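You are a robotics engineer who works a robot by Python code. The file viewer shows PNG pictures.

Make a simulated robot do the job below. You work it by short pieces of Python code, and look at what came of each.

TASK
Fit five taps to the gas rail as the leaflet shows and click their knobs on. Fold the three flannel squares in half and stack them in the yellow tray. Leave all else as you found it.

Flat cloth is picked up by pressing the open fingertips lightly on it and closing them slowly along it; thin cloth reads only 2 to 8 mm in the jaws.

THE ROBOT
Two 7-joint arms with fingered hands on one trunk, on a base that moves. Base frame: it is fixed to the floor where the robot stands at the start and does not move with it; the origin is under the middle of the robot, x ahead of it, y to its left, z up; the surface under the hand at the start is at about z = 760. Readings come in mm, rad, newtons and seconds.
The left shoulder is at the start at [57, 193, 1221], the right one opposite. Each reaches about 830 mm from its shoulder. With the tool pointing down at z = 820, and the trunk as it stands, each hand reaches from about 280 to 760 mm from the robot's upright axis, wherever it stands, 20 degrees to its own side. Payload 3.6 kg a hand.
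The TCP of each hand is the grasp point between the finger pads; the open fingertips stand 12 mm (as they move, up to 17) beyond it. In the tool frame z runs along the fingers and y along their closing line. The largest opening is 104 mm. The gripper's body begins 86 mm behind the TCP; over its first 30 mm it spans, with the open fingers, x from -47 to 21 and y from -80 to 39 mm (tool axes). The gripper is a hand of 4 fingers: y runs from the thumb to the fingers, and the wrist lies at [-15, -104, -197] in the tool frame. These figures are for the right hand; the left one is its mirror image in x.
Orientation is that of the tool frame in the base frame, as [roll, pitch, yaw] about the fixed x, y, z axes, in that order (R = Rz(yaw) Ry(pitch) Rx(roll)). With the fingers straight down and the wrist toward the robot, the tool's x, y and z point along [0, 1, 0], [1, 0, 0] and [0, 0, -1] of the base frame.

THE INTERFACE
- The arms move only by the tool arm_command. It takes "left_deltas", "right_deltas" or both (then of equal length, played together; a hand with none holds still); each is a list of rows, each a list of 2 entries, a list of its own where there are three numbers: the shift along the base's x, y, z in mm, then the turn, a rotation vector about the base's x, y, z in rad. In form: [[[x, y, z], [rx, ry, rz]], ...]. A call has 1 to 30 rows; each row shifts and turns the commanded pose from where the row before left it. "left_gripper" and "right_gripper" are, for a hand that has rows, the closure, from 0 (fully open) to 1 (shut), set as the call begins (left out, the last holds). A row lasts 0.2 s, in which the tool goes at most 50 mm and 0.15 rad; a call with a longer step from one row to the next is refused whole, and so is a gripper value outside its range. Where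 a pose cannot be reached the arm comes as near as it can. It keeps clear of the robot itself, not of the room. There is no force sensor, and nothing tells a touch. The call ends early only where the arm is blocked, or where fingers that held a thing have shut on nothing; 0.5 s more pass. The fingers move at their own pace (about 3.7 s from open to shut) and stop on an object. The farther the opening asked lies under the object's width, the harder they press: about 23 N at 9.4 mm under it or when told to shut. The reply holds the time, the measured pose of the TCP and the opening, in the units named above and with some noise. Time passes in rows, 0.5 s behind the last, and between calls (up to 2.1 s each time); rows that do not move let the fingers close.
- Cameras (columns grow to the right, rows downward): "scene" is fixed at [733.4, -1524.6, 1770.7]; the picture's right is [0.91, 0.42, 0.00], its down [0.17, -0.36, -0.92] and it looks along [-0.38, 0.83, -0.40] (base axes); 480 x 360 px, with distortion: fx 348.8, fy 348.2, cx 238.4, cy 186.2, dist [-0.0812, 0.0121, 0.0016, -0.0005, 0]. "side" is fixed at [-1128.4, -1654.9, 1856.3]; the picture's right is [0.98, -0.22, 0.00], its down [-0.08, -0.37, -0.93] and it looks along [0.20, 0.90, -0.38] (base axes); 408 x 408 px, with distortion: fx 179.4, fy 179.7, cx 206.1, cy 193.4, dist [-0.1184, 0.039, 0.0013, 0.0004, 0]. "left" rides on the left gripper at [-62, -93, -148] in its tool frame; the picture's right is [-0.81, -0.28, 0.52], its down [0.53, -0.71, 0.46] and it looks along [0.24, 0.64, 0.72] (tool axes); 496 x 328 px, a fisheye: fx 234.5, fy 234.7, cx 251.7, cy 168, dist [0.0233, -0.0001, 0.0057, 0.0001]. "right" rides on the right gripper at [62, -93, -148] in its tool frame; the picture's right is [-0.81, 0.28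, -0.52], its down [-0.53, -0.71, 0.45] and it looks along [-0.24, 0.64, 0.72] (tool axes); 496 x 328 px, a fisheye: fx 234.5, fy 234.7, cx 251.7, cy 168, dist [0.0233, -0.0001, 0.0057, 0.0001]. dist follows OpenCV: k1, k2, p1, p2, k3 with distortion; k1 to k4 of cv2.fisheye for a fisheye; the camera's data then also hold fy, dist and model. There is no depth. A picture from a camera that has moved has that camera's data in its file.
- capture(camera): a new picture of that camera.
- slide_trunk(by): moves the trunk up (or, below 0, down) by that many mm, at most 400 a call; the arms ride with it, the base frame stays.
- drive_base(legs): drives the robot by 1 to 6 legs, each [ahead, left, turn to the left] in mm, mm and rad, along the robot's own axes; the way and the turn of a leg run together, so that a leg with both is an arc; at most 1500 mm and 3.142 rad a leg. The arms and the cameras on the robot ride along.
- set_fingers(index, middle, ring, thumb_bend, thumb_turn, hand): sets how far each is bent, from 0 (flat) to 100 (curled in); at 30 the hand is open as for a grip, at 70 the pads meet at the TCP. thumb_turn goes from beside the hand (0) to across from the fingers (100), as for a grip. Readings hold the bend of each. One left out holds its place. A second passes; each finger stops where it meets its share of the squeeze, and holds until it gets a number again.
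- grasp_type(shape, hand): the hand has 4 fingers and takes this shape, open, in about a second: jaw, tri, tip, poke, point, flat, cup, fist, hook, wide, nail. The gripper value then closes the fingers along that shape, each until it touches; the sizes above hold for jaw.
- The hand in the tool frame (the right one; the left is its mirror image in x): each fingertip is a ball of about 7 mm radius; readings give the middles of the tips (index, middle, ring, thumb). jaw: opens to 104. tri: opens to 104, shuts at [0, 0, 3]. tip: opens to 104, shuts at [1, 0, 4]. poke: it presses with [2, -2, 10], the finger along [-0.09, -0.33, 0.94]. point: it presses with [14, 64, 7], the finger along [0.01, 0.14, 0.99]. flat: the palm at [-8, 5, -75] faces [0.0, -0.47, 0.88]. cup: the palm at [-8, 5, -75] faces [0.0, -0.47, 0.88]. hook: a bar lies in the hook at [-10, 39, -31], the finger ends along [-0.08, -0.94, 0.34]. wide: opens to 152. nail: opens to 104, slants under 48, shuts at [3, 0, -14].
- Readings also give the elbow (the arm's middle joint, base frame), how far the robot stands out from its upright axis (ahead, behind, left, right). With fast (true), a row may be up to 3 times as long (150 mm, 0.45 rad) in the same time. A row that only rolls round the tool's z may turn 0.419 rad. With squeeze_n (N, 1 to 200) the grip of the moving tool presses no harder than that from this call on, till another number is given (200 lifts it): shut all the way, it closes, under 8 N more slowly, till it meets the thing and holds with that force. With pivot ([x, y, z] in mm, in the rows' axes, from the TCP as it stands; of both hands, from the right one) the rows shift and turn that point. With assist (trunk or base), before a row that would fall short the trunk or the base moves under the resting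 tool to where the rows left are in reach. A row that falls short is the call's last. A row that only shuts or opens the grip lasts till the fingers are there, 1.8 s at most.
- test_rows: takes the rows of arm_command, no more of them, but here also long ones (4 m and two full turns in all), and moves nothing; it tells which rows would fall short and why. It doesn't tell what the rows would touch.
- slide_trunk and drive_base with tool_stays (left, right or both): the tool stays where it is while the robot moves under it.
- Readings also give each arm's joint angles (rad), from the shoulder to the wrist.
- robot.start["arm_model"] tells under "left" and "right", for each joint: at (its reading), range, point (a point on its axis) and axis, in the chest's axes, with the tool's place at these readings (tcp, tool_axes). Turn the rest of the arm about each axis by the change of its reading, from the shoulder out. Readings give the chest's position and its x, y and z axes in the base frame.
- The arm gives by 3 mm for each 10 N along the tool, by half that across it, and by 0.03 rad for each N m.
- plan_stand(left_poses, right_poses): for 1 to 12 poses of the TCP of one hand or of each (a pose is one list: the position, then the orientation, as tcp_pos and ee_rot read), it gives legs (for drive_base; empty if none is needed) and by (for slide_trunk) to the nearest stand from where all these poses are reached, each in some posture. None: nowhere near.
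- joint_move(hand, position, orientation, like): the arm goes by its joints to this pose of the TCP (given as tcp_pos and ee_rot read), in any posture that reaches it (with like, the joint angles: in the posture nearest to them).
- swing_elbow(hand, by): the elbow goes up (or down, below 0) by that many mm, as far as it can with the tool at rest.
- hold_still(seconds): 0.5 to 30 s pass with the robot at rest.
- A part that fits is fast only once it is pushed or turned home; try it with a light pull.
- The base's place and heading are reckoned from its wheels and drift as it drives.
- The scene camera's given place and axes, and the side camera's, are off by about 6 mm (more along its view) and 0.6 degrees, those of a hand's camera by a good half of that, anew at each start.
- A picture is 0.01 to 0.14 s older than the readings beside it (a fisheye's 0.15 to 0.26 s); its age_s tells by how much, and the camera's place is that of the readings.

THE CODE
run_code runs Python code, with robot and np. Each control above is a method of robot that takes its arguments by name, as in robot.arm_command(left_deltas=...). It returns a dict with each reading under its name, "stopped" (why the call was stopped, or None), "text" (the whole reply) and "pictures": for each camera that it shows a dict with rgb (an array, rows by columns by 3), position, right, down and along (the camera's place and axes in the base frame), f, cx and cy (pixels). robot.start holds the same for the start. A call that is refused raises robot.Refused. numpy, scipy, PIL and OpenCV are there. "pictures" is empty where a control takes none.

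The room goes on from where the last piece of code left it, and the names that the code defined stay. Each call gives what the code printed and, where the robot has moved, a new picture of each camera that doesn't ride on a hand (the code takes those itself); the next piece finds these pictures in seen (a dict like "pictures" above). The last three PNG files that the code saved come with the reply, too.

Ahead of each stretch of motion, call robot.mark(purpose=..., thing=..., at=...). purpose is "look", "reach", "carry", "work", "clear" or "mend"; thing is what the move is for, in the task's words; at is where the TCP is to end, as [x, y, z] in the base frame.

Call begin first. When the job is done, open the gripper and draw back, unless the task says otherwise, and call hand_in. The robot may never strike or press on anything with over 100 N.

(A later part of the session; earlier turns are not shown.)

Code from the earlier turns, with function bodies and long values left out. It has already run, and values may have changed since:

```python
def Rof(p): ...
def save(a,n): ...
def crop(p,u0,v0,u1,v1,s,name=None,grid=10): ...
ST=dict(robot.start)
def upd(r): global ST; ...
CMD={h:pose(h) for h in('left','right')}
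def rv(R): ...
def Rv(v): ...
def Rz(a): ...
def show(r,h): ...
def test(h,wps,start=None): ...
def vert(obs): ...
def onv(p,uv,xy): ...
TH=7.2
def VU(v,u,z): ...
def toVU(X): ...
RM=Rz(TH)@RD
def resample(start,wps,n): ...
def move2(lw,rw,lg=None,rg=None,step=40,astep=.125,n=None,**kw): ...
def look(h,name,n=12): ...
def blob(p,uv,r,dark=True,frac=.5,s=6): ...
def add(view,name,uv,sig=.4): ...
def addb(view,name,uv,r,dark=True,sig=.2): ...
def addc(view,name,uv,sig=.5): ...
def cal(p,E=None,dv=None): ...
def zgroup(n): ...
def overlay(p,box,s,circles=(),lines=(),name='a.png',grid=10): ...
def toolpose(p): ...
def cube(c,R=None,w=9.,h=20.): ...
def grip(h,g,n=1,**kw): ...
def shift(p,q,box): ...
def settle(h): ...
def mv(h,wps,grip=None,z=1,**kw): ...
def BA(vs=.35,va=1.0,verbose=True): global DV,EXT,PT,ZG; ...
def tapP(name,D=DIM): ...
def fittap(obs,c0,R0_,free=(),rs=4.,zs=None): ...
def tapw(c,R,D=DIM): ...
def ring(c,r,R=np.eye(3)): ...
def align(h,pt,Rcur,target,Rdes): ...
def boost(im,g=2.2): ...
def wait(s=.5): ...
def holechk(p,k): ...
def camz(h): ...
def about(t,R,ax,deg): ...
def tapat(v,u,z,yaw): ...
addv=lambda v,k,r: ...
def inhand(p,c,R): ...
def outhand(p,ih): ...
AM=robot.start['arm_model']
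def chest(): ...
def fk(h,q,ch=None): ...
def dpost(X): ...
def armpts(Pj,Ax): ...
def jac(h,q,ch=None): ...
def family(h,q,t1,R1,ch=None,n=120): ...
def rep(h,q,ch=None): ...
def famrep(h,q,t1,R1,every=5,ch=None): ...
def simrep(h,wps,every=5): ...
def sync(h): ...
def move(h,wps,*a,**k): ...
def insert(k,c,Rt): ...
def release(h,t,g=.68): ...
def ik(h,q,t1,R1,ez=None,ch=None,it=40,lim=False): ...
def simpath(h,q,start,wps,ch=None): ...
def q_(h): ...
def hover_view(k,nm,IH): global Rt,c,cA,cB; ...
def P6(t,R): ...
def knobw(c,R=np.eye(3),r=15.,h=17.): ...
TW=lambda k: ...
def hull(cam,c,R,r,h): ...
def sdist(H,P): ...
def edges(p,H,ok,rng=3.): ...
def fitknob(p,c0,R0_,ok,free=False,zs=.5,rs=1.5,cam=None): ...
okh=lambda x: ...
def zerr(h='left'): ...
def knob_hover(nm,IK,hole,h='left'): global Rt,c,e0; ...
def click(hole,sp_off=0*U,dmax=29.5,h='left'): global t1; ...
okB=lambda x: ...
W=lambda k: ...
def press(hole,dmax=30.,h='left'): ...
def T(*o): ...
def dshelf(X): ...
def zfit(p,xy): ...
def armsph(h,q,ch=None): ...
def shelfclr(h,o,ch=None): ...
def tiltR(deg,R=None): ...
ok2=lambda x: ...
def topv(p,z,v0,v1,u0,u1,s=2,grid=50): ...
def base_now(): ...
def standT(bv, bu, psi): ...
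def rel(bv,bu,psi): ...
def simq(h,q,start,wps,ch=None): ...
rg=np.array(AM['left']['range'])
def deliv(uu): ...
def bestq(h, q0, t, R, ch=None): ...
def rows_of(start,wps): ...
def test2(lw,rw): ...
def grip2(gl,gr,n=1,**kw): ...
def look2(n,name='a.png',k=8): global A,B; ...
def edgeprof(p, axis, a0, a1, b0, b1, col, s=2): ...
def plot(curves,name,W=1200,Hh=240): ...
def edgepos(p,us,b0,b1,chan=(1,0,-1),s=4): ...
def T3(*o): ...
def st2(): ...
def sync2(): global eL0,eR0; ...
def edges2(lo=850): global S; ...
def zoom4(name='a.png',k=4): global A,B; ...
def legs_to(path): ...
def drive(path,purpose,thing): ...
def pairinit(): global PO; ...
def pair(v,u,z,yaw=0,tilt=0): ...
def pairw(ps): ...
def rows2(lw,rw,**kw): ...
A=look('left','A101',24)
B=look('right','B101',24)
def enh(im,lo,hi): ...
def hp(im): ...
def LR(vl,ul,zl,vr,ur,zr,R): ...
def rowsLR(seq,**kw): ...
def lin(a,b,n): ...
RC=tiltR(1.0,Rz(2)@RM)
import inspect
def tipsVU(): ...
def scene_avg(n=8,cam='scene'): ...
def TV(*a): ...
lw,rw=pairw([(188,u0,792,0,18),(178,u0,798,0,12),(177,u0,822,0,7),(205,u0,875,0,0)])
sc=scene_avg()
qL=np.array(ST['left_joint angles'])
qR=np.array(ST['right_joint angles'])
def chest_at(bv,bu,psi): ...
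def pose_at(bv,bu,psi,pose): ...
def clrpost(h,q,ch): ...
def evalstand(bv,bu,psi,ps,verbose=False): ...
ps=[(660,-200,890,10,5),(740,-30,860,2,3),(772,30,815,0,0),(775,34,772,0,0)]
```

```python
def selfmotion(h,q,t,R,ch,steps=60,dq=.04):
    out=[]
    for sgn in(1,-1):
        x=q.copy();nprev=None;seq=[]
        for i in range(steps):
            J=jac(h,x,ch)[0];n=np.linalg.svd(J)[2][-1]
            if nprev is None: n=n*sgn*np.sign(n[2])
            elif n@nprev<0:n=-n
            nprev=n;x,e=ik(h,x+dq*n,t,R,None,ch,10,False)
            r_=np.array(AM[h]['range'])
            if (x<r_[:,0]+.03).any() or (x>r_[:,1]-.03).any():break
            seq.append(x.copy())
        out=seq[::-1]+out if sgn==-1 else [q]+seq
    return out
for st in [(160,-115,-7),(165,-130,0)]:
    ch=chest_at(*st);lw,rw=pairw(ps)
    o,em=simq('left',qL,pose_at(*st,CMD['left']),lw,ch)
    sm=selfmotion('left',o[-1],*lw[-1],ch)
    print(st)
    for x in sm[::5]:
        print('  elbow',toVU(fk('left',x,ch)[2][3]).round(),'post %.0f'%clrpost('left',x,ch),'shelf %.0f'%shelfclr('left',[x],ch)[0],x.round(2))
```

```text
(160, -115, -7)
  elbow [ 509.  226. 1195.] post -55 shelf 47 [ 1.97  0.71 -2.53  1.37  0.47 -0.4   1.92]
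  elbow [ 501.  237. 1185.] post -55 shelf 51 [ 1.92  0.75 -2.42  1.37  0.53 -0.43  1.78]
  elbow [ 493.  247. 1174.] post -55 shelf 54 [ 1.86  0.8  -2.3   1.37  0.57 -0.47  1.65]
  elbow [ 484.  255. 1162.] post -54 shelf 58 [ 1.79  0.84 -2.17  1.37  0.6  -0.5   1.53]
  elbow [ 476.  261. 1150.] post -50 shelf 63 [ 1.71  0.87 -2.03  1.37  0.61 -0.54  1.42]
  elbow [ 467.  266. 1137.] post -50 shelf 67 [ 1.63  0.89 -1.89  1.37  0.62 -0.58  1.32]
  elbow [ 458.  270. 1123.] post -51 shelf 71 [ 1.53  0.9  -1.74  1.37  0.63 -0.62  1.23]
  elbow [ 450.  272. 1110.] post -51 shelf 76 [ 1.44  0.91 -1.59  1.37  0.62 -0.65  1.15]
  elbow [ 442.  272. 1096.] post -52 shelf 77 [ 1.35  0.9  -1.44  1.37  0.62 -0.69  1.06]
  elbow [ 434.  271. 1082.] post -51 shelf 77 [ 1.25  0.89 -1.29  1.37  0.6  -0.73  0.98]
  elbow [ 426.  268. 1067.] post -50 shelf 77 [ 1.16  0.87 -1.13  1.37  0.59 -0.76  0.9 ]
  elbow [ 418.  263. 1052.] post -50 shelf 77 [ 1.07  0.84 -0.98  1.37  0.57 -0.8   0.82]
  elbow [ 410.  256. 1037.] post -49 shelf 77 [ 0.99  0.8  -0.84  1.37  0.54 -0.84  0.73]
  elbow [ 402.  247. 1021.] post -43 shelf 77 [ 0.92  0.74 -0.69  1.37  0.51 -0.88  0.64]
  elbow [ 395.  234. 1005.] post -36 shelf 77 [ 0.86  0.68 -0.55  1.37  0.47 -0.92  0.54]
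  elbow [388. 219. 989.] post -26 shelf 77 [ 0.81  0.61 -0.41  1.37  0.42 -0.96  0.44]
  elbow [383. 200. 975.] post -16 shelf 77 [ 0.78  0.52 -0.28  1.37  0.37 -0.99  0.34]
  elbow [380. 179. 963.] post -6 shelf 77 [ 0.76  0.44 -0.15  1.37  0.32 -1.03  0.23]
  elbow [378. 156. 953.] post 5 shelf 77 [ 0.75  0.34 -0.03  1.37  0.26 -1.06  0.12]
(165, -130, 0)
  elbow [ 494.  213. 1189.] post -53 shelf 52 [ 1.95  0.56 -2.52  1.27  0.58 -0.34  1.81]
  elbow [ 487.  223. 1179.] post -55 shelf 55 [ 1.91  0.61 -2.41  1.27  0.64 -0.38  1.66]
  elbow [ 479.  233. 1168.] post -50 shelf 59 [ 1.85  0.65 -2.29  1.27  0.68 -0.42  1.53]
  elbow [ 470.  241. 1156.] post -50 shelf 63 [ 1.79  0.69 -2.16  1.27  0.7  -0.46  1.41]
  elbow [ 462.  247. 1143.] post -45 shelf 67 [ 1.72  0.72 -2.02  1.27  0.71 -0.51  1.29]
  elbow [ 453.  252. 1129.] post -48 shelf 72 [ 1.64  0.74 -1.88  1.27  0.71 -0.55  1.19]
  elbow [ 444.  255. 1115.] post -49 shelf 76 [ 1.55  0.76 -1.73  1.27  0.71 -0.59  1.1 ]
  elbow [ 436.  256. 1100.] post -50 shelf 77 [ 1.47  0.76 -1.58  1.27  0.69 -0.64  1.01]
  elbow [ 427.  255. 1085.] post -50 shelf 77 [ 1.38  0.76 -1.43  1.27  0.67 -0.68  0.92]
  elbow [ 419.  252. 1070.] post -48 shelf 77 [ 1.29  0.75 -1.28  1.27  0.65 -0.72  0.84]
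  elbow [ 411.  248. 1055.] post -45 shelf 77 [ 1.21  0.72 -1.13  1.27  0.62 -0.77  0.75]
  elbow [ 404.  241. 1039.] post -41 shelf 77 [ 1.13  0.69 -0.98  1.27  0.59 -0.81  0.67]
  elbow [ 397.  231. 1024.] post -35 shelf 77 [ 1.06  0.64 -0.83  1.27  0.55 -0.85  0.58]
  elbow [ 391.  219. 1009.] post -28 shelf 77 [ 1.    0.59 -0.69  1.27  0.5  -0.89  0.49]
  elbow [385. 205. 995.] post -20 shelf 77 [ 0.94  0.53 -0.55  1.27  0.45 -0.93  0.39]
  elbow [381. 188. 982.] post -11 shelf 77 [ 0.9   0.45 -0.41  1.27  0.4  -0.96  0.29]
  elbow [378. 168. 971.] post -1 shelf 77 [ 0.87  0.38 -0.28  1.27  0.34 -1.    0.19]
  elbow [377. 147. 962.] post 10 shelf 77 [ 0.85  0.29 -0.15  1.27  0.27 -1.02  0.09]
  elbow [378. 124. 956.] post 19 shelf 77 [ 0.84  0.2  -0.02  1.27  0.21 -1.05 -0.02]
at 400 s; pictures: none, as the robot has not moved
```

```python
for st in [(165,-130,0),(170,-150,5),(170,-160,10),(160,-115,-7)]:
    ch=chest_at(*st);lw,rw=pairw(ps)
    o,em=simq('left',qL,pose_at(*st,CMD['left']),lw,ch)
    sm=selfmotion('left',o[-1],*lw[-1],ch,steps=110)
    print(st,'shoulder',toVU(fk('left',o[-1],ch)[2][1]).round())
    for x in sm[-55::6]:
        print('  elbow',toVU(fk('left',x,ch)[2][3]).round(),'post %.0f'%clrpost('left',x,ch),'shelf %.0f'%shelfclr('left',[x],ch)[0],x.round(2))
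print(ST['stands out'])
```

```text
(165, -130, 0) shoulder [ 222.   61. 1220.]
  elbow [381. 188. 982.] post -11 shelf 77 [ 0.9   0.45 -0.41  1.27  0.4  -0.96  0.29]
  elbow [378. 164. 969.] post 1 shelf 77 [ 0.87  0.36 -0.25  1.27  0.32 -1.    0.17]
  elbow [377. 138. 959.] post 13 shelf 77 [ 0.85  0.26 -0.09  1.27  0.25 -1.03  0.04]
  elbow [379. 110. 954.] post 23 shelf 77 [ 0.85  0.15  0.06  1.27  0.17 -1.06 -0.08]
  elbow [384.  82. 953.] post 29 shelf 77 [ 0.86  0.05  0.21  1.27  0.08 -1.07 -0.21]
  elbow [391.  55. 956.] post 29 shelf 77 [ 0.89 -0.05  0.36  1.27 -0.   -1.08 -0.34]
  elbow [400.  29. 964.] post 29 shelf 77 [ 0.93 -0.15  0.51  1.27 -0.08 -1.07 -0.47]
  elbow [411.   7. 976.] post 29 shelf 77 [ 0.99 -0.23  0.67  1.27 -0.16 -1.06 -0.59]
  elbow [423. -12. 991.] post 29 shelf 77 [ 1.06 -0.3   0.83  1.27 -0.24 -1.04 -0.71]
  elbow [ 436.  -27. 1008.] post 29 shelf 77 [ 1.14 -0.36  1.    1.27 -0.31 -1.01 -0.83]
(170, -150, 5) shoulder [ 210.   45. 1220.]
  elbow [380. 172. 989.] post -4 shelf 77 [ 0.98  0.41 -0.48  1.18  0.44 -0.93  0.23]
  elbow [377. 150. 977.] post 7 shelf 77 [ 0.94  0.32 -0.32  1.18  0.36 -0.97  0.12]
  elbow [378. 125. 968.] post 17 shelf 77 [ 0.92  0.22 -0.16  1.18  0.28 -1.   -0.  ]
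  elbow [381. 100. 963.] post 26 shelf 77 [ 0.91  0.13  0.    1.18  0.19 -1.03 -0.13]
  elbow [386.  74. 962.] post 29 shelf 77 [ 0.92  0.03  0.16  1.18  0.1  -1.04 -0.25]
  elbow [393.  49. 966.] post 29 shelf 77 [ 0.94 -0.07  0.31  1.18  0.01 -1.05 -0.37]
  elbow [402.  25. 973.] post 29 shelf 77 [ 0.98 -0.16  0.47  1.18 -0.08 -1.05 -0.5 ]
  elbow [413.   5. 984.] post 29 shelf 77 [ 1.03 -0.24  0.64  1.18 -0.16 -1.03 -0.61]
  elbow [424. -12. 998.] post 29 shelf 77 [ 1.09 -0.31  0.8   1.18 -0.25 -1.01 -0.73]
  elbow [ 436.  -26. 1015.] post 29 shelf 77 [ 1.17 -0.37  0.97  1.18 -0.32 -0.98 -0.84]
(170, -160, 10) shoulder [ 193.   38. 1220.]
  elbow [ 380.  165. 1004.] post -2 shelf 77 [ 1.09  0.36 -0.63  1.06  0.5  -0.87  0.22]
  elbow [378. 146. 992.] post 8 shelf 77 [ 1.04  0.28 -0.46  1.06  0.41 -0.91  0.11]
  elbow [378. 125. 983.] post 17 shelf 77 [ 1.01  0.2  -0.29  1.06  0.32 -0.95  0.  ]
  elbow [380. 103. 977.] post 25 shelf 77 [ 0.99  0.11 -0.12  1.06  0.23 -0.98 -0.11]
  elbow [384.  79. 976.] post 29 shelf 77 [ 0.99  0.02  0.04  1.06  0.14 -0.99 -0.23]
  elbow [391.  57. 978.] post 29 shelf 77 [ 1.   -0.07  0.2   1.06  0.04 -1.   -0.34]
  elbow [398.  36. 983.] post 29 shelf 77 [ 1.02 -0.16  0.37  1.06 -0.05 -1.   -0.46]
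  elbow [408.  17. 993.] post 29 shelf 77 [ 1.06 -0.24  0.53  1.06 -0.15 -0.99 -0.57]
  elbow [ 418.    0. 1005.] post 29 shelf 77 [ 1.12 -0.31  0.7   1.06 -0.24 -0.97 -0.68]
  elbow [ 428.  -13. 1019.] post 29 shelf 77 [ 1.18 -0.37  0.88  1.06 -0.33 -0.95 -0.79]
(160, -115, -7) shoulder [ 240.   67. 1220.]
  elbow [379. 175. 961.] post -4 shelf 77 [ 0.76  0.42 -0.13  1.37  0.31 -1.03  0.21]
  elbow [378. 146. 950.] post 10 shelf 77 [ 0.75  0.31  0.02  1.37  0.24 -1.07  0.08]
  elbow [379. 116. 944.] post 21 shelf 77 [ 0.76  0.2   0.16  1.37  0.16 -1.09 -0.06]
  elbow [384.  86. 943.] post 29 shelf 77 [ 0.79  0.09  0.31  1.37  0.08 -1.1  -0.19]
  elbow [391.  56. 946.] post 29 shelf 77 [ 0.83 -0.02  0.45  1.37  0.   -1.11 -0.33]
  elbow [401.  29. 954.] post 29 shelf 77 [ 0.88 -0.11  0.6   1.37 -0.07 -1.11 -0.46]
  elbow [413.   4. 966.] post 29 shelf 77 [ 0.95 -0.2   0.75  1.37 -0.15 -1.09 -0.59]
  elbow [425. -16. 982.] post 29 shelf 77 [ 1.03 -0.27  0.91  1.37 -0.22 -1.07 -0.71]
  elbow [ 439.  -33. 1000.] post 29 shelf 77 [ 1.12 -0.33  1.07  1.37 -0.29 -1.04 -0.84]
  elbow [ 453.  -45. 1020.] post 29 shelf 77 [ 1.22 -0.37  1.23  1.37 -0.35 -1.01 -0.96]
[590.0, 260.0, 260.0, 540.0]
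at 400 s; pictures: none, as the robot has not moved
```

```python
STAND=(165,-130,0)
b,hd=base_now();psi=hd-TH;bVU=toVU(b)
def rob2VU(x,y): 
    c,s=np.cos(np.radians(psi)),np.sin(np.radians(psi));return bVU[0]+c*x-s*y,bVU[1]+s*x+c*y
tv,tu=rob2VU(500,145);print(tv,tu,psi)
trav=[(290,-500,900,psi*.35,5),(tv,tu,895,psi,10)]
lw,rw=pairw(trav);print(test2(lw,rw)[:30])
oL,e=simq('left',qL,CMD['left'],lw);oR,e2=simq('right',qR,CMD['right'],rw);print(e.max(),e2.max(),oL[-1].round(2),oR[-1].round(2))
ch=chest_at(*STAND);pl=pose_at(*STAND,lw[-1]);pr=pose_at(*STAND,rw[-1])
print('at stand',toVU(pl[0]).round(),toVU(pr[0]).round())
sm=selfmotion('left',oL[-1],*pl,ch,steps=120)
reach=[(735,30,860,0,5),(772,34,815,0,0),(775,34,772,0,0)]
lw2,rw2=pairw(reach)
print('start elbow',toVU(fk('left',oL[-1],ch)[2][3]).round())
for x in sm[::8]:
    o,em=simq('left',x,pl,lw2,ch)
    print('elbow',toVU(fk('left',x,ch)[2][3]).round(),'post %.0f'%clrpost('left',x,ch),x.round(2),'-> end elbow',toVU(fk('left',o[-1],ch)[2][3]).round(),'post %.0f'%min(clrpost('left',y,ch) for y in o),'shelf %.0f'%shelfclr('left',o,ch).min())
o,em=simq('right',oR[-1],pr,rw2,ch);print('right',em.max(),o[-1].round(2),shelfclr('right',o,ch).min())
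```

```text
391.23092907153807 -328.16743545637866 -28.170255301788128
every row is in reach
left fin
0.0021790403416636506 0.009144191769525196 [ 1.59  1.18 -1.66  2.12  0.32 -0.97  1.44] [ 1.68  0.28 -1.75  1.86  0.38 -1.49  1.71]
at stand [665. 112. 895.] [665. -82. 895.]
start elbow [ 355.  339. 1163.]
elbow [ 406.  313. 1253.] post -54 [ 2.28  0.99 -2.52  2.12  0.22 -0.86  1.92] -> end elbow [ 491.  218. 1185.] post -55 shelf 44
elbow [ 389.  326. 1226.] post -48 [ 2.13  1.08 -2.31  2.12  0.26 -0.89  1.76] -> end elbow [ 483.  228. 1175.] post -57 shelf 44
elbow [ 375.  333. 1202.] post -45 [ 1.95  1.14 -2.09  2.12  0.29 -0.92  1.63] -> end elbow [ 470.  241. 1156.] post -57 shelf 44
elbow [ 364.  337. 1180.] post -44 [ 1.76  1.17 -1.86  2.12  0.31 -0.95  1.52] -> end elbow [ 456.  250. 1135.] post -57 shelf 44
elbow [ 353.  339. 1160.] post -42 [ 1.56  1.18 -1.63  2.12  0.32 -0.97  1.43] -> end elbow [ 443.  255. 1112.] post -57 shelf 44
elbow [ 344.  338. 1140.] post -39 [ 1.37  1.18 -1.4   2.12  0.33 -1.    1.33] -> end elbow [ 430.  256. 1090.] post -57 shelf 44
elbow [ 334.  336. 1119.] post -35 [ 1.17  1.16 -1.17  2.12  0.34 -1.03  1.24] -> end elbow [ 418.  252. 1068.] post -57 shelf 44
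elbow [ 323.  330. 1095.] post -31 [ 0.98  1.11 -0.94  2.12  0.35 -1.06  1.13] -> end elbow [ 407.  244. 1047.] post -57 shelf 44
elbow [ 311.  319. 1067.] post -25 [ 0.81  1.03 -0.72  2.12  0.35 -1.1   1.01] -> end elbow [ 398.  233. 1027.] post -54 shelf 44
elbow [ 298.  301. 1034.] post -17 [ 0.67  0.92 -0.51  2.12  0.35 -1.15  0.85] -> end elbow [ 391.  219. 1009.] post -48 shelf 44
elbow [286. 271. 997.] post -7 [ 0.57  0.77 -0.33  2.12  0.33 -1.21  0.67] -> end elbow [384. 201. 992.] post -36 shelf 44
elbow [277. 231. 963.] post 6 [ 0.51  0.59 -0.17  2.12  0.3  -1.27  0.48] -> end elbow [380. 179. 976.] post -19 shelf 44
elbow [274. 182. 936.] post 20 [ 0.49  0.4  -0.04  2.12  0.25 -1.33  0.27] -> end elbow [377. 151. 964.] post -0 shelf 44
elbow [277. 127. 919.] post 35 [ 0.49  0.21  0.09  2.12  0.2  -1.38  0.06] -> end elbow [378. 120. 955.] post 18 shelf 44
elbow [286.  71. 914.] post 48 [ 0.52  0.01  0.21  2.12  0.13 -1.41 -0.15] -> end elbow [383.  88. 953.] post 29 shelf 44
elbow [300.  17. 920.] post 48 [ 0.57 -0.17  0.34  2.12  0.07 -1.43 -0.36] -> end elbow [391.  56. 956.] post 29 shelf 44
elbow [319. -32. 937.] post 48 [ 0.65 -0.35  0.48  2.12 -0.   -1.44 -0.56] -> end elbow [401.  28. 965.] post 29 shelf 44
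right 0.013551907061275638 [ 1.54 -0.02 -1.74  0.89  0.6  -0.91  1.35] 43.2232950854131
at 400 s; pictures: scene, side
```

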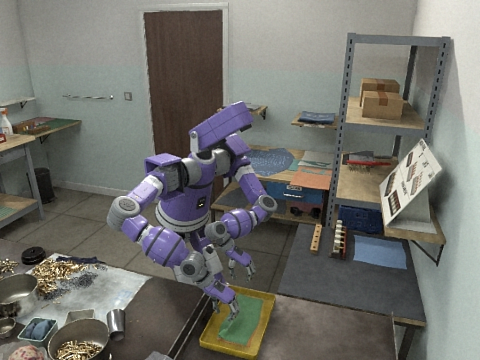

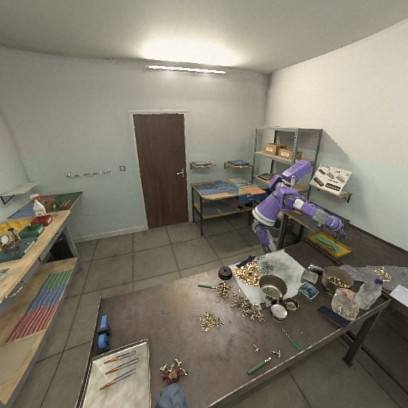

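```python
iv,iu=rob2VU(450,190)
midL=(VU(iv,iu,900),lw[-1][1])
qd=np.array([0.55,-0.08,0.27,2.12,0.1,-1.42,-0.25])
qd,e=ik('left',qd,*lw[-1]);print(qd.round(2),e)
qm,e=ik('left',qd,*midL);print(qm.round(2),e,'elbow robot frame',(Rz(-hd)@(fk('left',qm)[2][3]-b)).round())
for s in np.linspace(0,1,11):
    t,R,Pj,Ax=fk('left',qL+(qm-qL)*s);print(toVU(t).round(),'zdir',toVU(R[:,2]).round(2),'elbow rob',(Rz(-hd)@(Pj[3]-b)).round())
o,e=simq('left',qm,midL,[lw[-1]]);print(o[-1].round(2),toVU(fk('left',o[-1],ch)[2][3]).round())
from scipy.spatial.transform import Rotation as Rot
print(Rot.from_matrix(CMD['left'][1]).as_euler('xyz'),ST['left_ee_rot'])
```

```text
[ 0.54 -0.08  0.27  2.12  0.1  -1.42 -0.25] 0.014339850238065692
[ 0.38 -0.19  0.15  2.33 -0.03 -1.45 -0.22] 0.0003118104784895297 elbow robot frame [ 78. 135. 913.]
[ 204. -528.  875.] zdir [ 0.02  0.   -1.  ] elbow rob [ 322.  130. 1064.]
[ 165. -549.  892.] zdir [-0.14 -0.04 -0.99] elbow rob [ 306.  127. 1041.]
[ 145. -565.  917.] zdir [-0.26 -0.1  -0.96] elbow rob [ 289.  126. 1019.]
[ 143. -573.  943.] zdir [-0.33 -0.16 -0.93] elbow rob [269. 125. 999.]
[ 160. -572.  965.] zdir [-0.36 -0.24 -0.9 ] elbow rob [248. 125. 980.]
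[ 192. -560.  979.] zdir [-0.34 -0.31 -0.89] elbow rob [225. 126. 963.]
[ 233. -534.  981.] zdir [-0.28 -0.37 -0.89] elbow rob [199. 127. 948.]
[ 278. -491.  972.] zdir [-0.18 -0.4  -0.9 ] elbow rob [172. 129. 935.]
[ 320. -432.  952.] zdir [-0.06 -0.37 -0.93] elbow rob [142. 131. 925.]
[ 352. -356.  926.] zdir [ 0.07 -0.27 -0.96] elbow rob [111. 133. 917.]
[ 368. -265.  900.] zdir [ 0.17 -0.09 -0.98] elbow rob [ 78. 135. 913.]
[ 0.54 -0.08  0.27  2.12  0.1  -1.42 -0.25] [293.  43. 915.]
[3.12 0.   1.73] [3.124, 0.0, 1.724]
at 400 s; pictures: none, as the robot has not moved
```

```python
half=pair(*rob2VU(480,-20),900,psi*.8,8)
hl=half[0];hr=pair(*rob2VU(500,-130),900,psi*.6,8)[1]
print(toVU(hl[0]).round(),toVU(hr[0]).round(),test2([hl],[hr])[:25])
o,e=simq('left',qL,CMD['left'],[hl]);q1=o[-1];print(q1.round(2))
iv,iu=rob2VU(470,225);midL=(VU(iv,iu,915),lw[-1][1])
qm,e=ik('left',qd,*midL);print(qm.round(2),e,'elbow robot frame',(Rz(-hd)@(fk('left',qm)[2][3]-b)).round())
for s in np.linspace(0,1,11):
    t,R,Pj,Ax=fk('left',q1+(qm-q1)*s);print(toVU(t).round(),'zdir',toVU(R[:,2]).round(2),'elbow rob',(Rz(-hd)@(Pj[3]-b)).round(),'dist to R %.0f'%np.linalg.norm(t-hr[0]))
```

```text
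[ 333. -375.  900.] [ 233. -663.  900.] every row is in reach
lef
[ 1.58  0.66 -1.65  2.17  0.33 -1.57  1.7 ]
[ 0.49 -0.11  0.24  2.27  0.06 -1.51 -0.23] 0.00541020929726074 elbow robot frame [112. 162. 913.]
[ 333. -375.  900.] zdir [ 0.14 -0.06 -0.99] elbow rob [ 299.  360. 1116.] dist to R 306
[ 309. -419.  928.] zdir [ 0.13 -0.13 -0.98] elbow rob [ 300.  339. 1089.] dist to R 257
[ 292. -452.  959.] zdir [ 0.13 -0.2  -0.97] elbow rob [ 296.  318. 1062.] dist to R 227
[ 287. -473.  991.] zdir [ 0.13 -0.26 -0.96] elbow rob [ 286.  297. 1035.] dist to R 218
[ 294. -481. 1019.] zdir [ 0.14 -0.32 -0.94] elbow rob [ 273.  277. 1010.] dist to R 226
[ 312. -475. 1038.] zdir [ 0.16 -0.36 -0.92] elbow rob [255. 257. 986.] dist to R 247
[ 338. -455. 1045.] zdir [ 0.19 -0.37 -0.91] elbow rob [233. 238. 965.] dist to R 275
[ 367. -421. 1035.] zdir [ 0.21 -0.35 -0.91] elbow rob [207. 218. 946.] dist to R 308
[ 392. -374. 1009.] zdir [ 0.23 -0.3  -0.93] elbow rob [178. 199. 931.] dist to R 348
[ 406. -314.  967.] zdir [ 0.22 -0.21 -0.95] elbow rob [146. 181. 920.] dist to R 396
[ 403. -243.  915.] zdir [ 0.17 -0.09 -0.98] elbow rob [112. 162. 913.] dist to R 453
at 400 s; pictures: scene, side
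```

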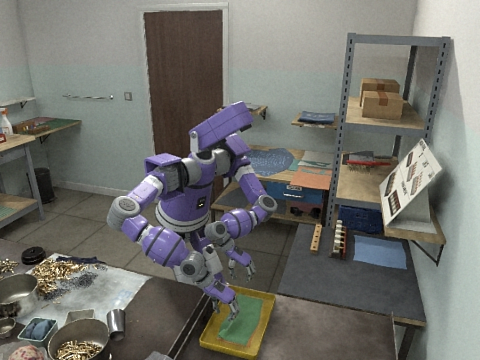

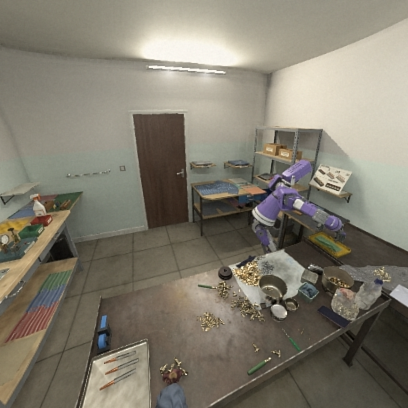

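```python
tv,tu=rob2VU(490,140)
trav=[(290,-500,900,psi*.35,5),(tv,tu,895,psi,10)]
lw,rw=pairw(trav);print(test2(lw,rw)[:25])
robot.mark(purpose='reach',thing='blue flannel square',at=list(rw[-1][0]))
move2(lw,rw,lg=.33,rg=.33,step=45)
print('q',ST['left_joint angles'],ST['right_joint angles'])
r=upd(robot.swing_elbow(hand='left',by=-260));print(r['stopped'],r['time'])
print(ST['left_joint angles'],(Rz(-hd)@(np.array(ST['left_elbow'])-b)).round(),ST['left_fingertips'],ST['right_fingertips'])
print(r['text'][:400])
```

```text
every row is in reach
lef
left t=402.8 stopped: None tcp [ 452.1 -187.6  895.1] err [-0.76 -0.54  0.1 ] rot err [0.1  0.16 0.11] grip 70.3
right t=402.8 stopped: None tcp [ 382.8 -369.5  895.2] err [-0.63 -1.29  0.2 ] rot err [ 0.1   0.16 -0.06] grip 69.3
q [1.602, 1.189, -1.688, 2.164, 0.3, -1.002, 1.47] [1.674, 0.305, -1.752, 1.909, 0.37, -1.518, 1.721]
None 405.5
[0.456, 0.227, 0.065, 2.164, 0.192, -1.377, 0.103] [101. 263. 919.] [[-6.7, 42.3, 3.4], [10.3, 42.5, 3.9], [27.5, 41.9, -0.4], [0.1, -43.6, 2.8]] [[6.5, 41.8, 4.2], [-11.0, 41.6, 3.4], [-28.1, 41.9, 0.7], [0.4, -41.9, 3.0]]
time: 405.5
left_tcp_pos: [452.1, -187.3, 895.2]
left_ee_rot: [2.948, 0.007, 1.236]
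left_grip_width: 70.4
left_shape: jaw
left_bend: [43.0, 43.0, 44.0, 43.0, 99.0]
left_fingertips: [[-6.7, 42.3, 3.4], [10.3, 42.5, 3.9], [27.5, 41.9, -0.4], [0.1, -43.6, 2.8]]
left_joint angles: [0.456, 0.227, 0.065, 2.164, 0.192, -1.377, 0.103]
left_elbow: [99.0, -24.0, 919.0]
right_tcp_pos: [382.9, -369.3, 895.7]
at 406 s; pictures: scene, side
```

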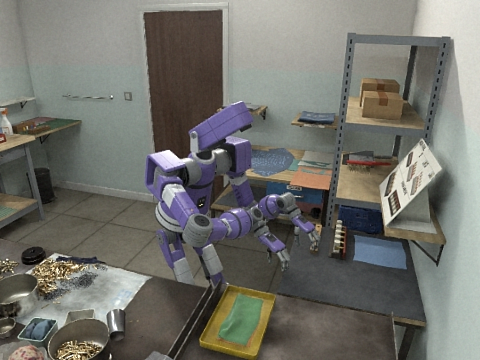

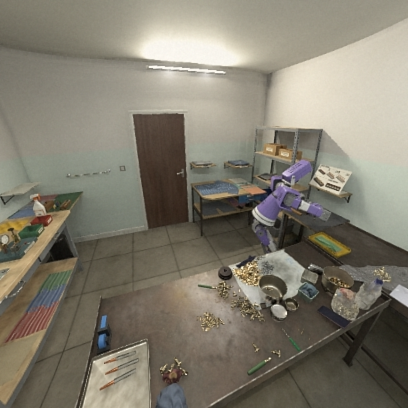

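```python
sync2()
qL=np.array(ST['left_joint angles']);qR=np.array(ST['right_joint angles'])
reach=[(735,28,860,0,5),(772,30,815,0,0),(775,30,772,0,0)]
lw2,rw2=pairw(reach)
q2,e=ik('left',[0.5,-0.04,0.24,2.16,0.1,-1.43,-0.2],*CMD['left'])
for qq in(qL,q2):
  print(qq.round(2))
  for st in [(165,-130,0),(165,-150,0),(165,-160,3),(155,-150,5),(145,-140,5),(135,-130,6)]:
    ch=chest_at(*st);pl=pose_at(*st,CMD['left']);pr=pose_at(*st,CMD['right'])
    o,em=simq('left',qq,pl,lw2,ch);o2,em2=simq('right',qR,pr,rw2,ch)
    print(st,'L start',toVU(pl[0]).round(),'post0 %.0f'%clrpost('left',qq,ch),'post %.0f'%min(clrpost('left',y,ch) for y in o),'elbow',toVU(fk('left',o[-1],ch)[2][3]).round(),'q4 %.2f %.2f'%(o[-1][3],o2[-1][3]),'e %.1f %.1f'%(em.max(),em2.max()),'shelf %.0f %.0f'%(shelfclr('left',o,ch).min(),shelfclr('right',o2,ch).min()))
```

```text
[ 0.46  0.23  0.06  2.16  0.19 -1.38  0.1 ]
(165, -130, 0) L start [655. 106. 895.] post0 40 post 18 elbow [378. 123. 956.] q4 1.27 0.91 e 0.0 0.0 shelf 44 43
(165, -150, 0) L start [655.  86. 895.] post0 59 post 21 elbow [379. 113. 959.] q4 1.25 0.82 e 0.0 0.0 shelf 44 43
(165, -160, 3) L start [642. 102. 895.] post0 60 post 23 elbow [379. 106. 966.] q4 1.18 0.87 e 0.0 0.0 shelf 44 43
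(155, -150, 5) L start [623. 128. 895.] post0 44 post 23 elbow [379. 109. 975.] q4 1.09 0.90 e 0.0 0.0 shelf 44 43
(145, -140, 5) L start [613. 138. 895.] post0 35 post 21 elbow [379. 113. 981.] q4 1.03 0.86 e 0.0 0.0 shelf 44 43
(135, -130, 6) L start [598. 156. 895.] post0 25 post 15 elbow [379. 116. 991.] q4 0.95 0.86 e 0.0 0.0 shelf 44 43
[ 0.5  -0.05  0.23  2.16  0.11 -1.42 -0.2 ]
(165, -130, 0) L start [655. 106. 895.] post0 54 post 33 elbow [384.  77. 953.] q4 1.27 0.91 e 0.0 0.0 shelf 44 43
(165, -150, 0) L start [655.  86. 895.] post0 74 post 33 elbow [386.  68. 955.] q4 1.25 0.82 e 0.0 0.0 shelf 44 43
(165, -160, 3) L start [642. 102. 895.] post0 66 post 33 elbow [387.  65. 963.] q4 1.18 0.87 e 0.0 0.0 shelf 44 43
(155, -150, 5) L start [623. 128. 895.] post0 45 post 33 elbow [385.  72. 973.] q4 1.09 0.90 e 0.0 0.0 shelf 44 43
(145, -140, 5) L start [613. 138. 895.] post0 36 post 33 elbow [384.  78. 980.] q4 1.03 0.86 e 0.0 0.0 shelf 44 43
(135, -130, 6) L start [598. 156. 895.] post0 25 post 22 elbow [383.  85. 990.] q4 0.95 0.86 e 0.0 0.0 shelf 44 43
at 406 s; pictures: none, as the robot has not moved
```

```python
r=upd(robot.joint_move(hand='left',position=[float(x) for x in ST['left_tcp_pos']],orientation=[float(x) for x in ST['left_ee_rot']],like=[float(x) for x in q2]))
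print(r['stopped'],r['time'],ST['left_joint angles'],(Rz(-hd)@(np.array(ST['left_elbow'])-b)).round())
sync2();qL=np.array(ST['left_joint angles'])
ch=chest_at(157,-140,1);print('post at stand',clrpost('left',qL,ch))
if clrpost('left',qL,ch)>40:
    drive([(-30,-172,-10),(157,-140,1)],'reach','blue flannel square')
    look2(207,'a.png')
```

```text
None 405.9 [0.456, 0.229, 0.059, 2.164, 0.188, -1.377, 0.105] [101. 264. 919.]
post at stand 50.550586043403285
[[67.77, 74.39, 0.32], [184.2, 46.64, 0.19]]
None 408.8
base [ 152.1 -140.5    0. ] 1.5 L [634.1 106.4 894.6] R [638.7 -86.9 895.3] 70.4 69.3
at 409 s; pictures: scene, side, a.png
```

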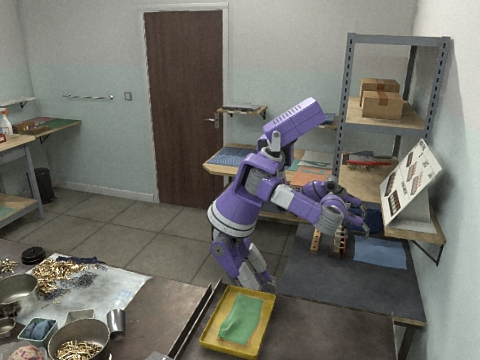

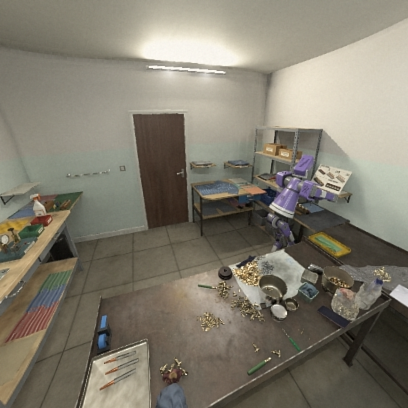

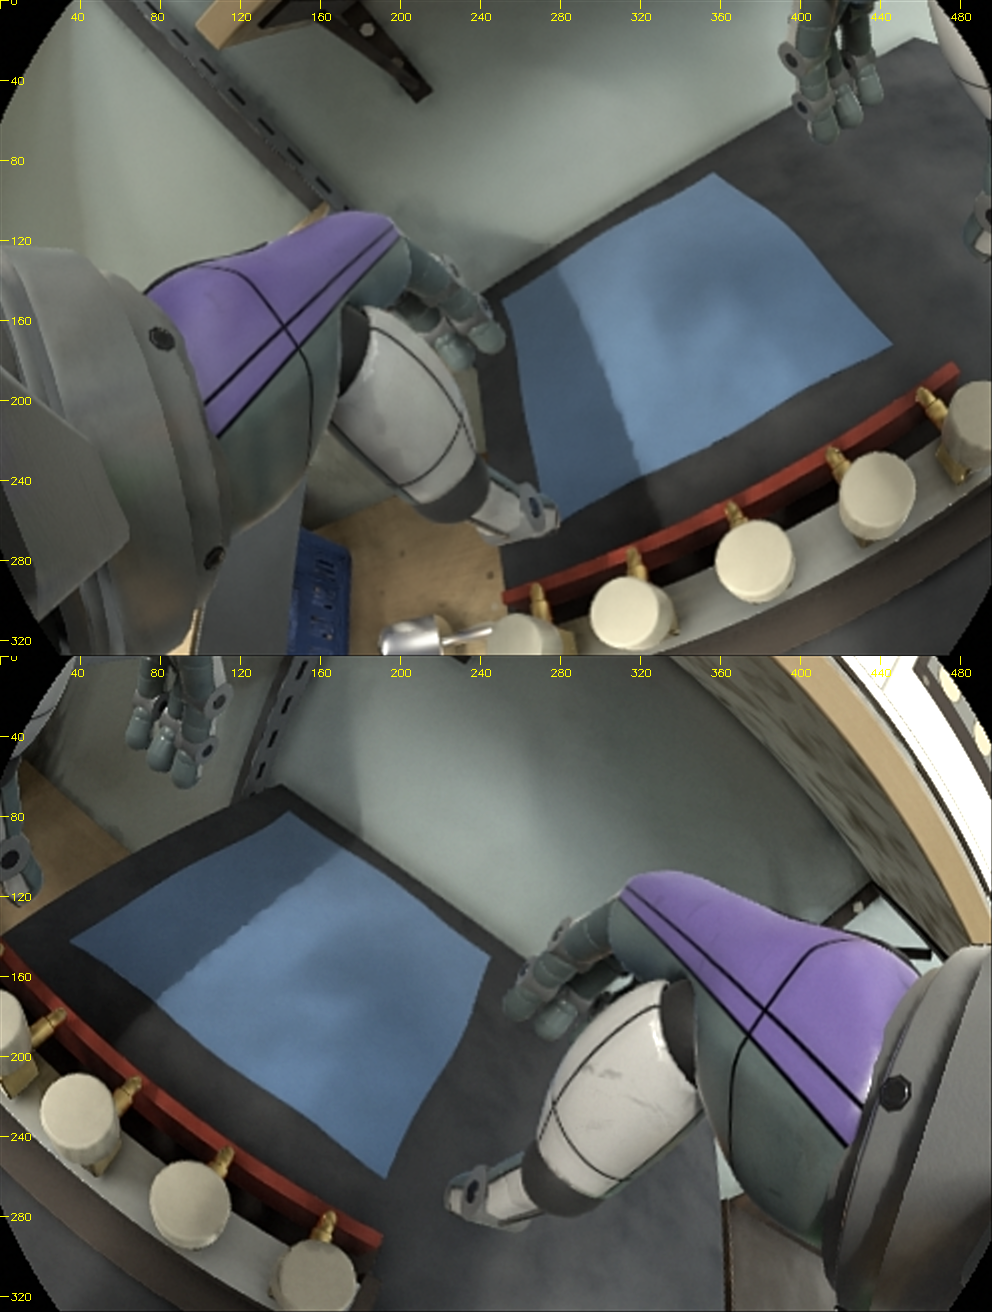

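```python
print('fl',TV((A,(251,150)),(B,(144.5,77.5))))
print('fr',TV((A,(356.5,86.5)),(B,(245,151))))
print('nr',TV((A,(446.5,172)),(B,(193,261))))
tb=topv(B,762,620,930,-130,230,2.5);ta=topv(A,762,620,930,-130,230,2.5)
save(np.vstack([boost(ta,1.2),boost(tb,1.3)]),'a.png')
qL=np.array(ST['left_joint angles']);qR=np.array(ST['right_joint angles'])
print(pairinit(),toVU(np.array(ST['left_elbow'])),clrpost('left',qL,None))
sc=scene_avg();save(crop(sc,250,130,420,290,6,None,10),'b.png')
```

```text
fl [900.7 154.2 762.3]
fr [908.7 -97.  754.4]
nr [649.2 -92.8 758. ]
[636.38   9.74 894.95   1.36   0.  ] [245.63 125.2  919.  ] 53.521002759294376
at 409 s; pictures: a.png, b.png
```

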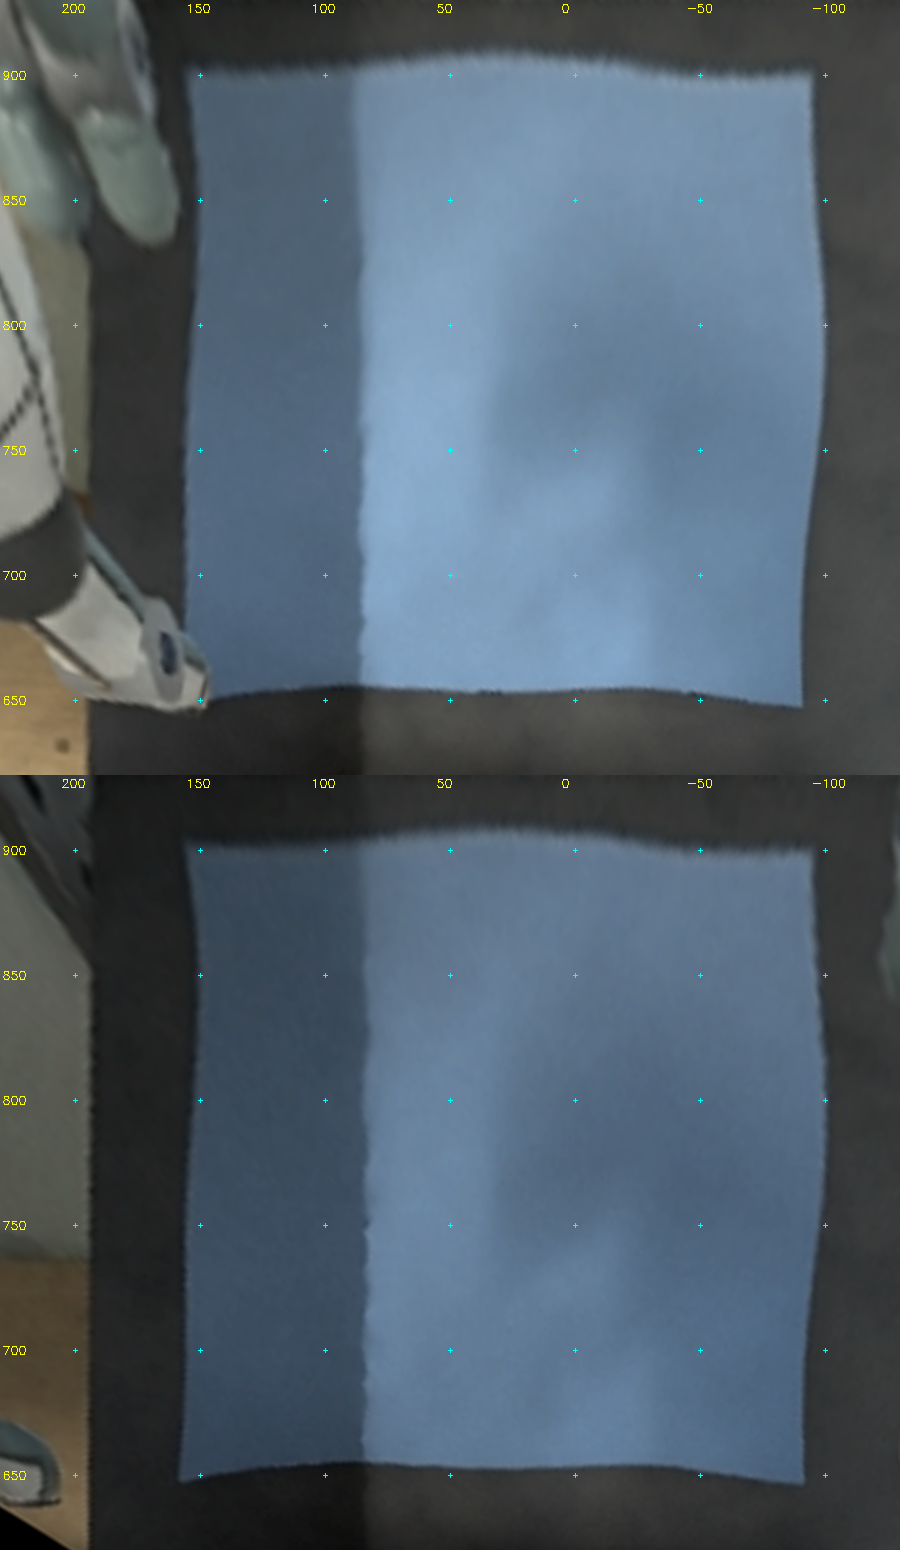

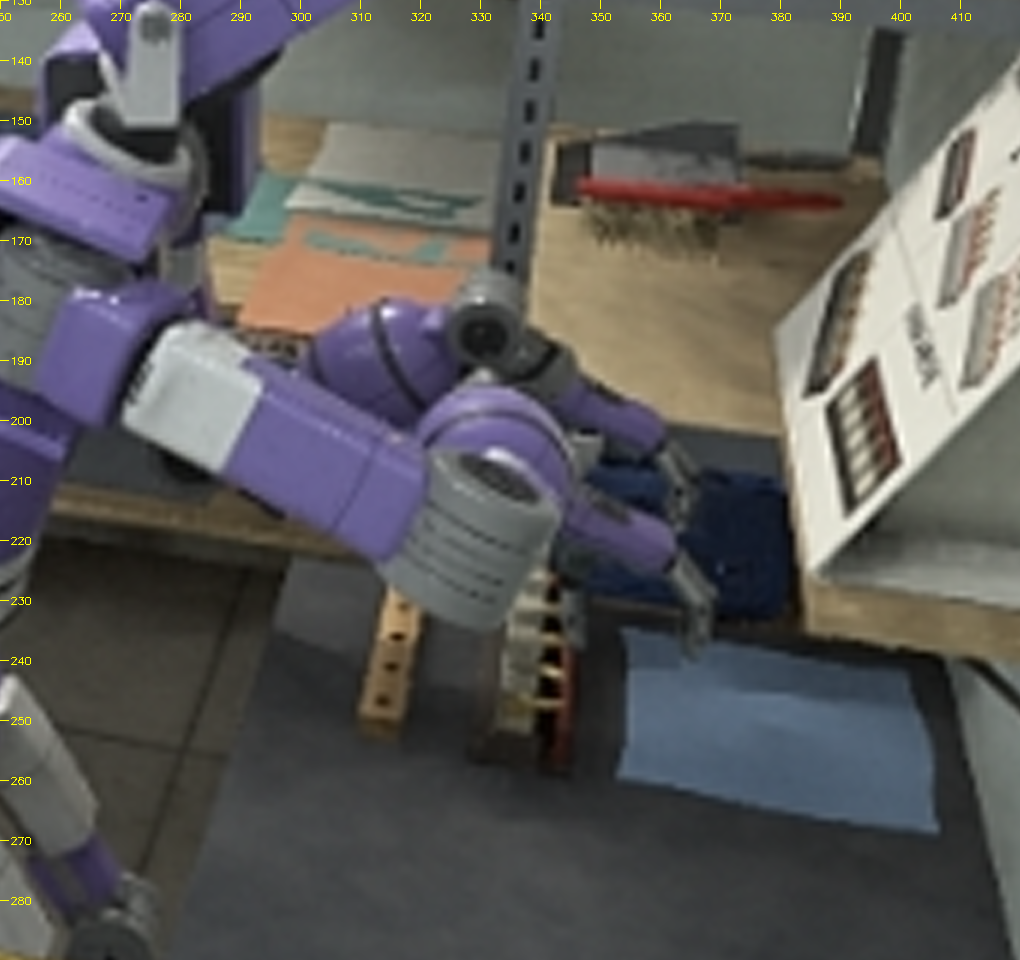

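```python
print('RC tilt',np.degrees(np.arcsin(RC[2,1])),'RC y',toVU(RC[:,1]).round(3))
RB=tiltR(1,RM);print(toVU(RB[:,0]).round(3),toVU(RB[:,1]).round(3),toVU(RB[:,2]).round(3))
def LRb(v,z,tilt,ul=119,ur=-73,dv=-1.5):
    R=tiltR(tilt,RM);return (VU(v,ul,z),R),(VU(v+dv,ur,z),R)
seq=[LRb(700,880,7,112,-81),LRb(752,845,3,117,-75),LRb(775,805,1),LRb(777.5,779,1)]
lw=[s[0] for s in seq];rw=[s[1] for s in seq]
print(test2(lw,rw)[:25])
o,em=simq('left',qL,CMD['left'],lw);o2,em2=simq('right',qR,CMD['right'],rw)
print('post',np.round([clrpost('left',y,None)-3.5 for y in o]),'elbow',toVU(fk('left',o[-1])[2][3]).round(),em.max(),em2.max(),o2[-1].round(2))
print('shelf',shelfclr('left',o).round(),shelfclr('right',o2).round())
X,rr=armsph('left',o[-1]);print(np.c_[toVU(X).round(),rr])
```

```text
RC tilt 0.9993907652131837 RC y [1.   0.04 0.02]
[0. 1. 0.] [ 1.   -0.    0.02] [ 0.02  0.   -1.  ]
every row is in reach
lef
post [39. 31. 26. 23. 22. 22. 22. 22. 22. 22. 23. 23. 24.] elbow [381. 115. 970.] 0.0018365286417107 0.007482196950365814 [ 1.54 -0.03 -1.71  0.82  0.62 -0.9   1.32]
shelf [169. 149. 130. 110.  94.  79.  65.  52.  48.  47.  49.  59.  69.] [144. 132. 120. 107.  95.  81.  66.  53.  49.  48.  50.  58.  64.]
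[[670. 134. 974.  43.]
 [630. 132. 970.  38.]
 [610. 131. 968.  50.]
 [590. 130. 965.  57.]
 [570. 129. 963.  58.]
 [546. 128. 960.  57.]
 [521. 127. 958.  50.]
 [491. 126. 954.  38.]
 [451. 124. 950.  38.]
 [384. 121. 942.  50.]
 [381. 115. 970.  55.]]
at 409 s; pictures: scene, side
```

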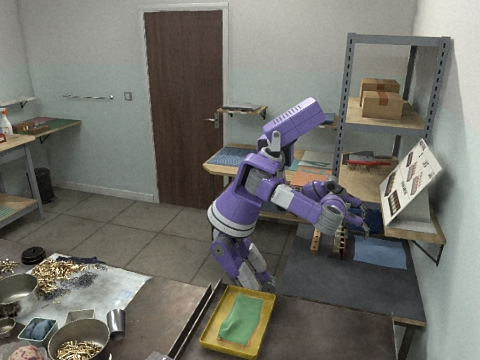

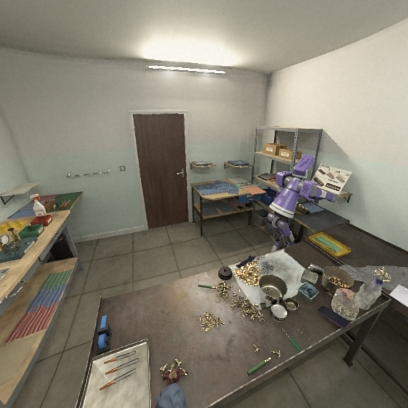

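```python
seq=[LRb(700,880,7,106,-87),LRb(752,845,3,108,-84),LRb(775,805,1,116,-76),LRb(777.5,779,1)]
lw=[s[0] for s in seq];rw=[s[1] for s in seq]
robot.mark(purpose='reach',thing='blue flannel square',at=list(VU(776,-73,772)))
move2(lw,rw,n=9)
wait(.5);print(toVU(np.array(ST['left_elbow'])),clrpost('left',np.array(ST['left_joint angles']),None))
eL0=np.zeros(3);eR0=np.zeros(3)
st2();tipsVU()
look2(208,'a.png')
tb=topv(B,762,620,930,-130,230,2.5);ta=topv(A,762,620,930,-130,230,2.5)
save(np.vstack([boost(ta,1.2),boost(tb,1.3)]),'b.png')
```

```text
left t=411.6 stopped: None tcp [755.6 215.6 779.5] err [-0.85  0.09  0.5 ] rot err [ 0.   -0.01 -0.31] grip 70.4
right t=411.6 stopped: None tcp [778.4  24.  778.7] err [-0.63 -0.83 -0.3 ] rot err [ 0.02 -0.12 -0.03] grip 69.3
[379.71 125.4  972.  ] 23.14388990154086
left z 779.30 err [-0.5  -0.25  0.3 ] tilt 1.02 70.4 [[-6.7, 42.3, 3.4], [10.3, 42.5, 3.9], [27.5, 41.9, -0.4], [0.1, -43.6, 2.8]]
right z 778.87 err [-0.6  -0.46 -0.13] tilt 1.19 69.3 [[6.5, 41.8, 4.2], [-11.0, 41.6, 3.4], [-28.1, 41.9, 0.7], [0.4, -41.9, 3.0]]
left tcp [777.5 119.  779. ]
[[819.9 112.3 776.3]
 [820.1 129.3 775.8]
 [819.4 146.5 780.1]
 [734.  119.1 775.4]]
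right tcp [776. -73. 779.]
[[ 817.9  -66.5  775.5]
 [ 817.7  -84.   776.3]
 [ 817.9 -101.1  779. ]
 [ 734.2  -72.6  775.3]]
at 412 s; pictures: scene, side, a.png, b.png
```

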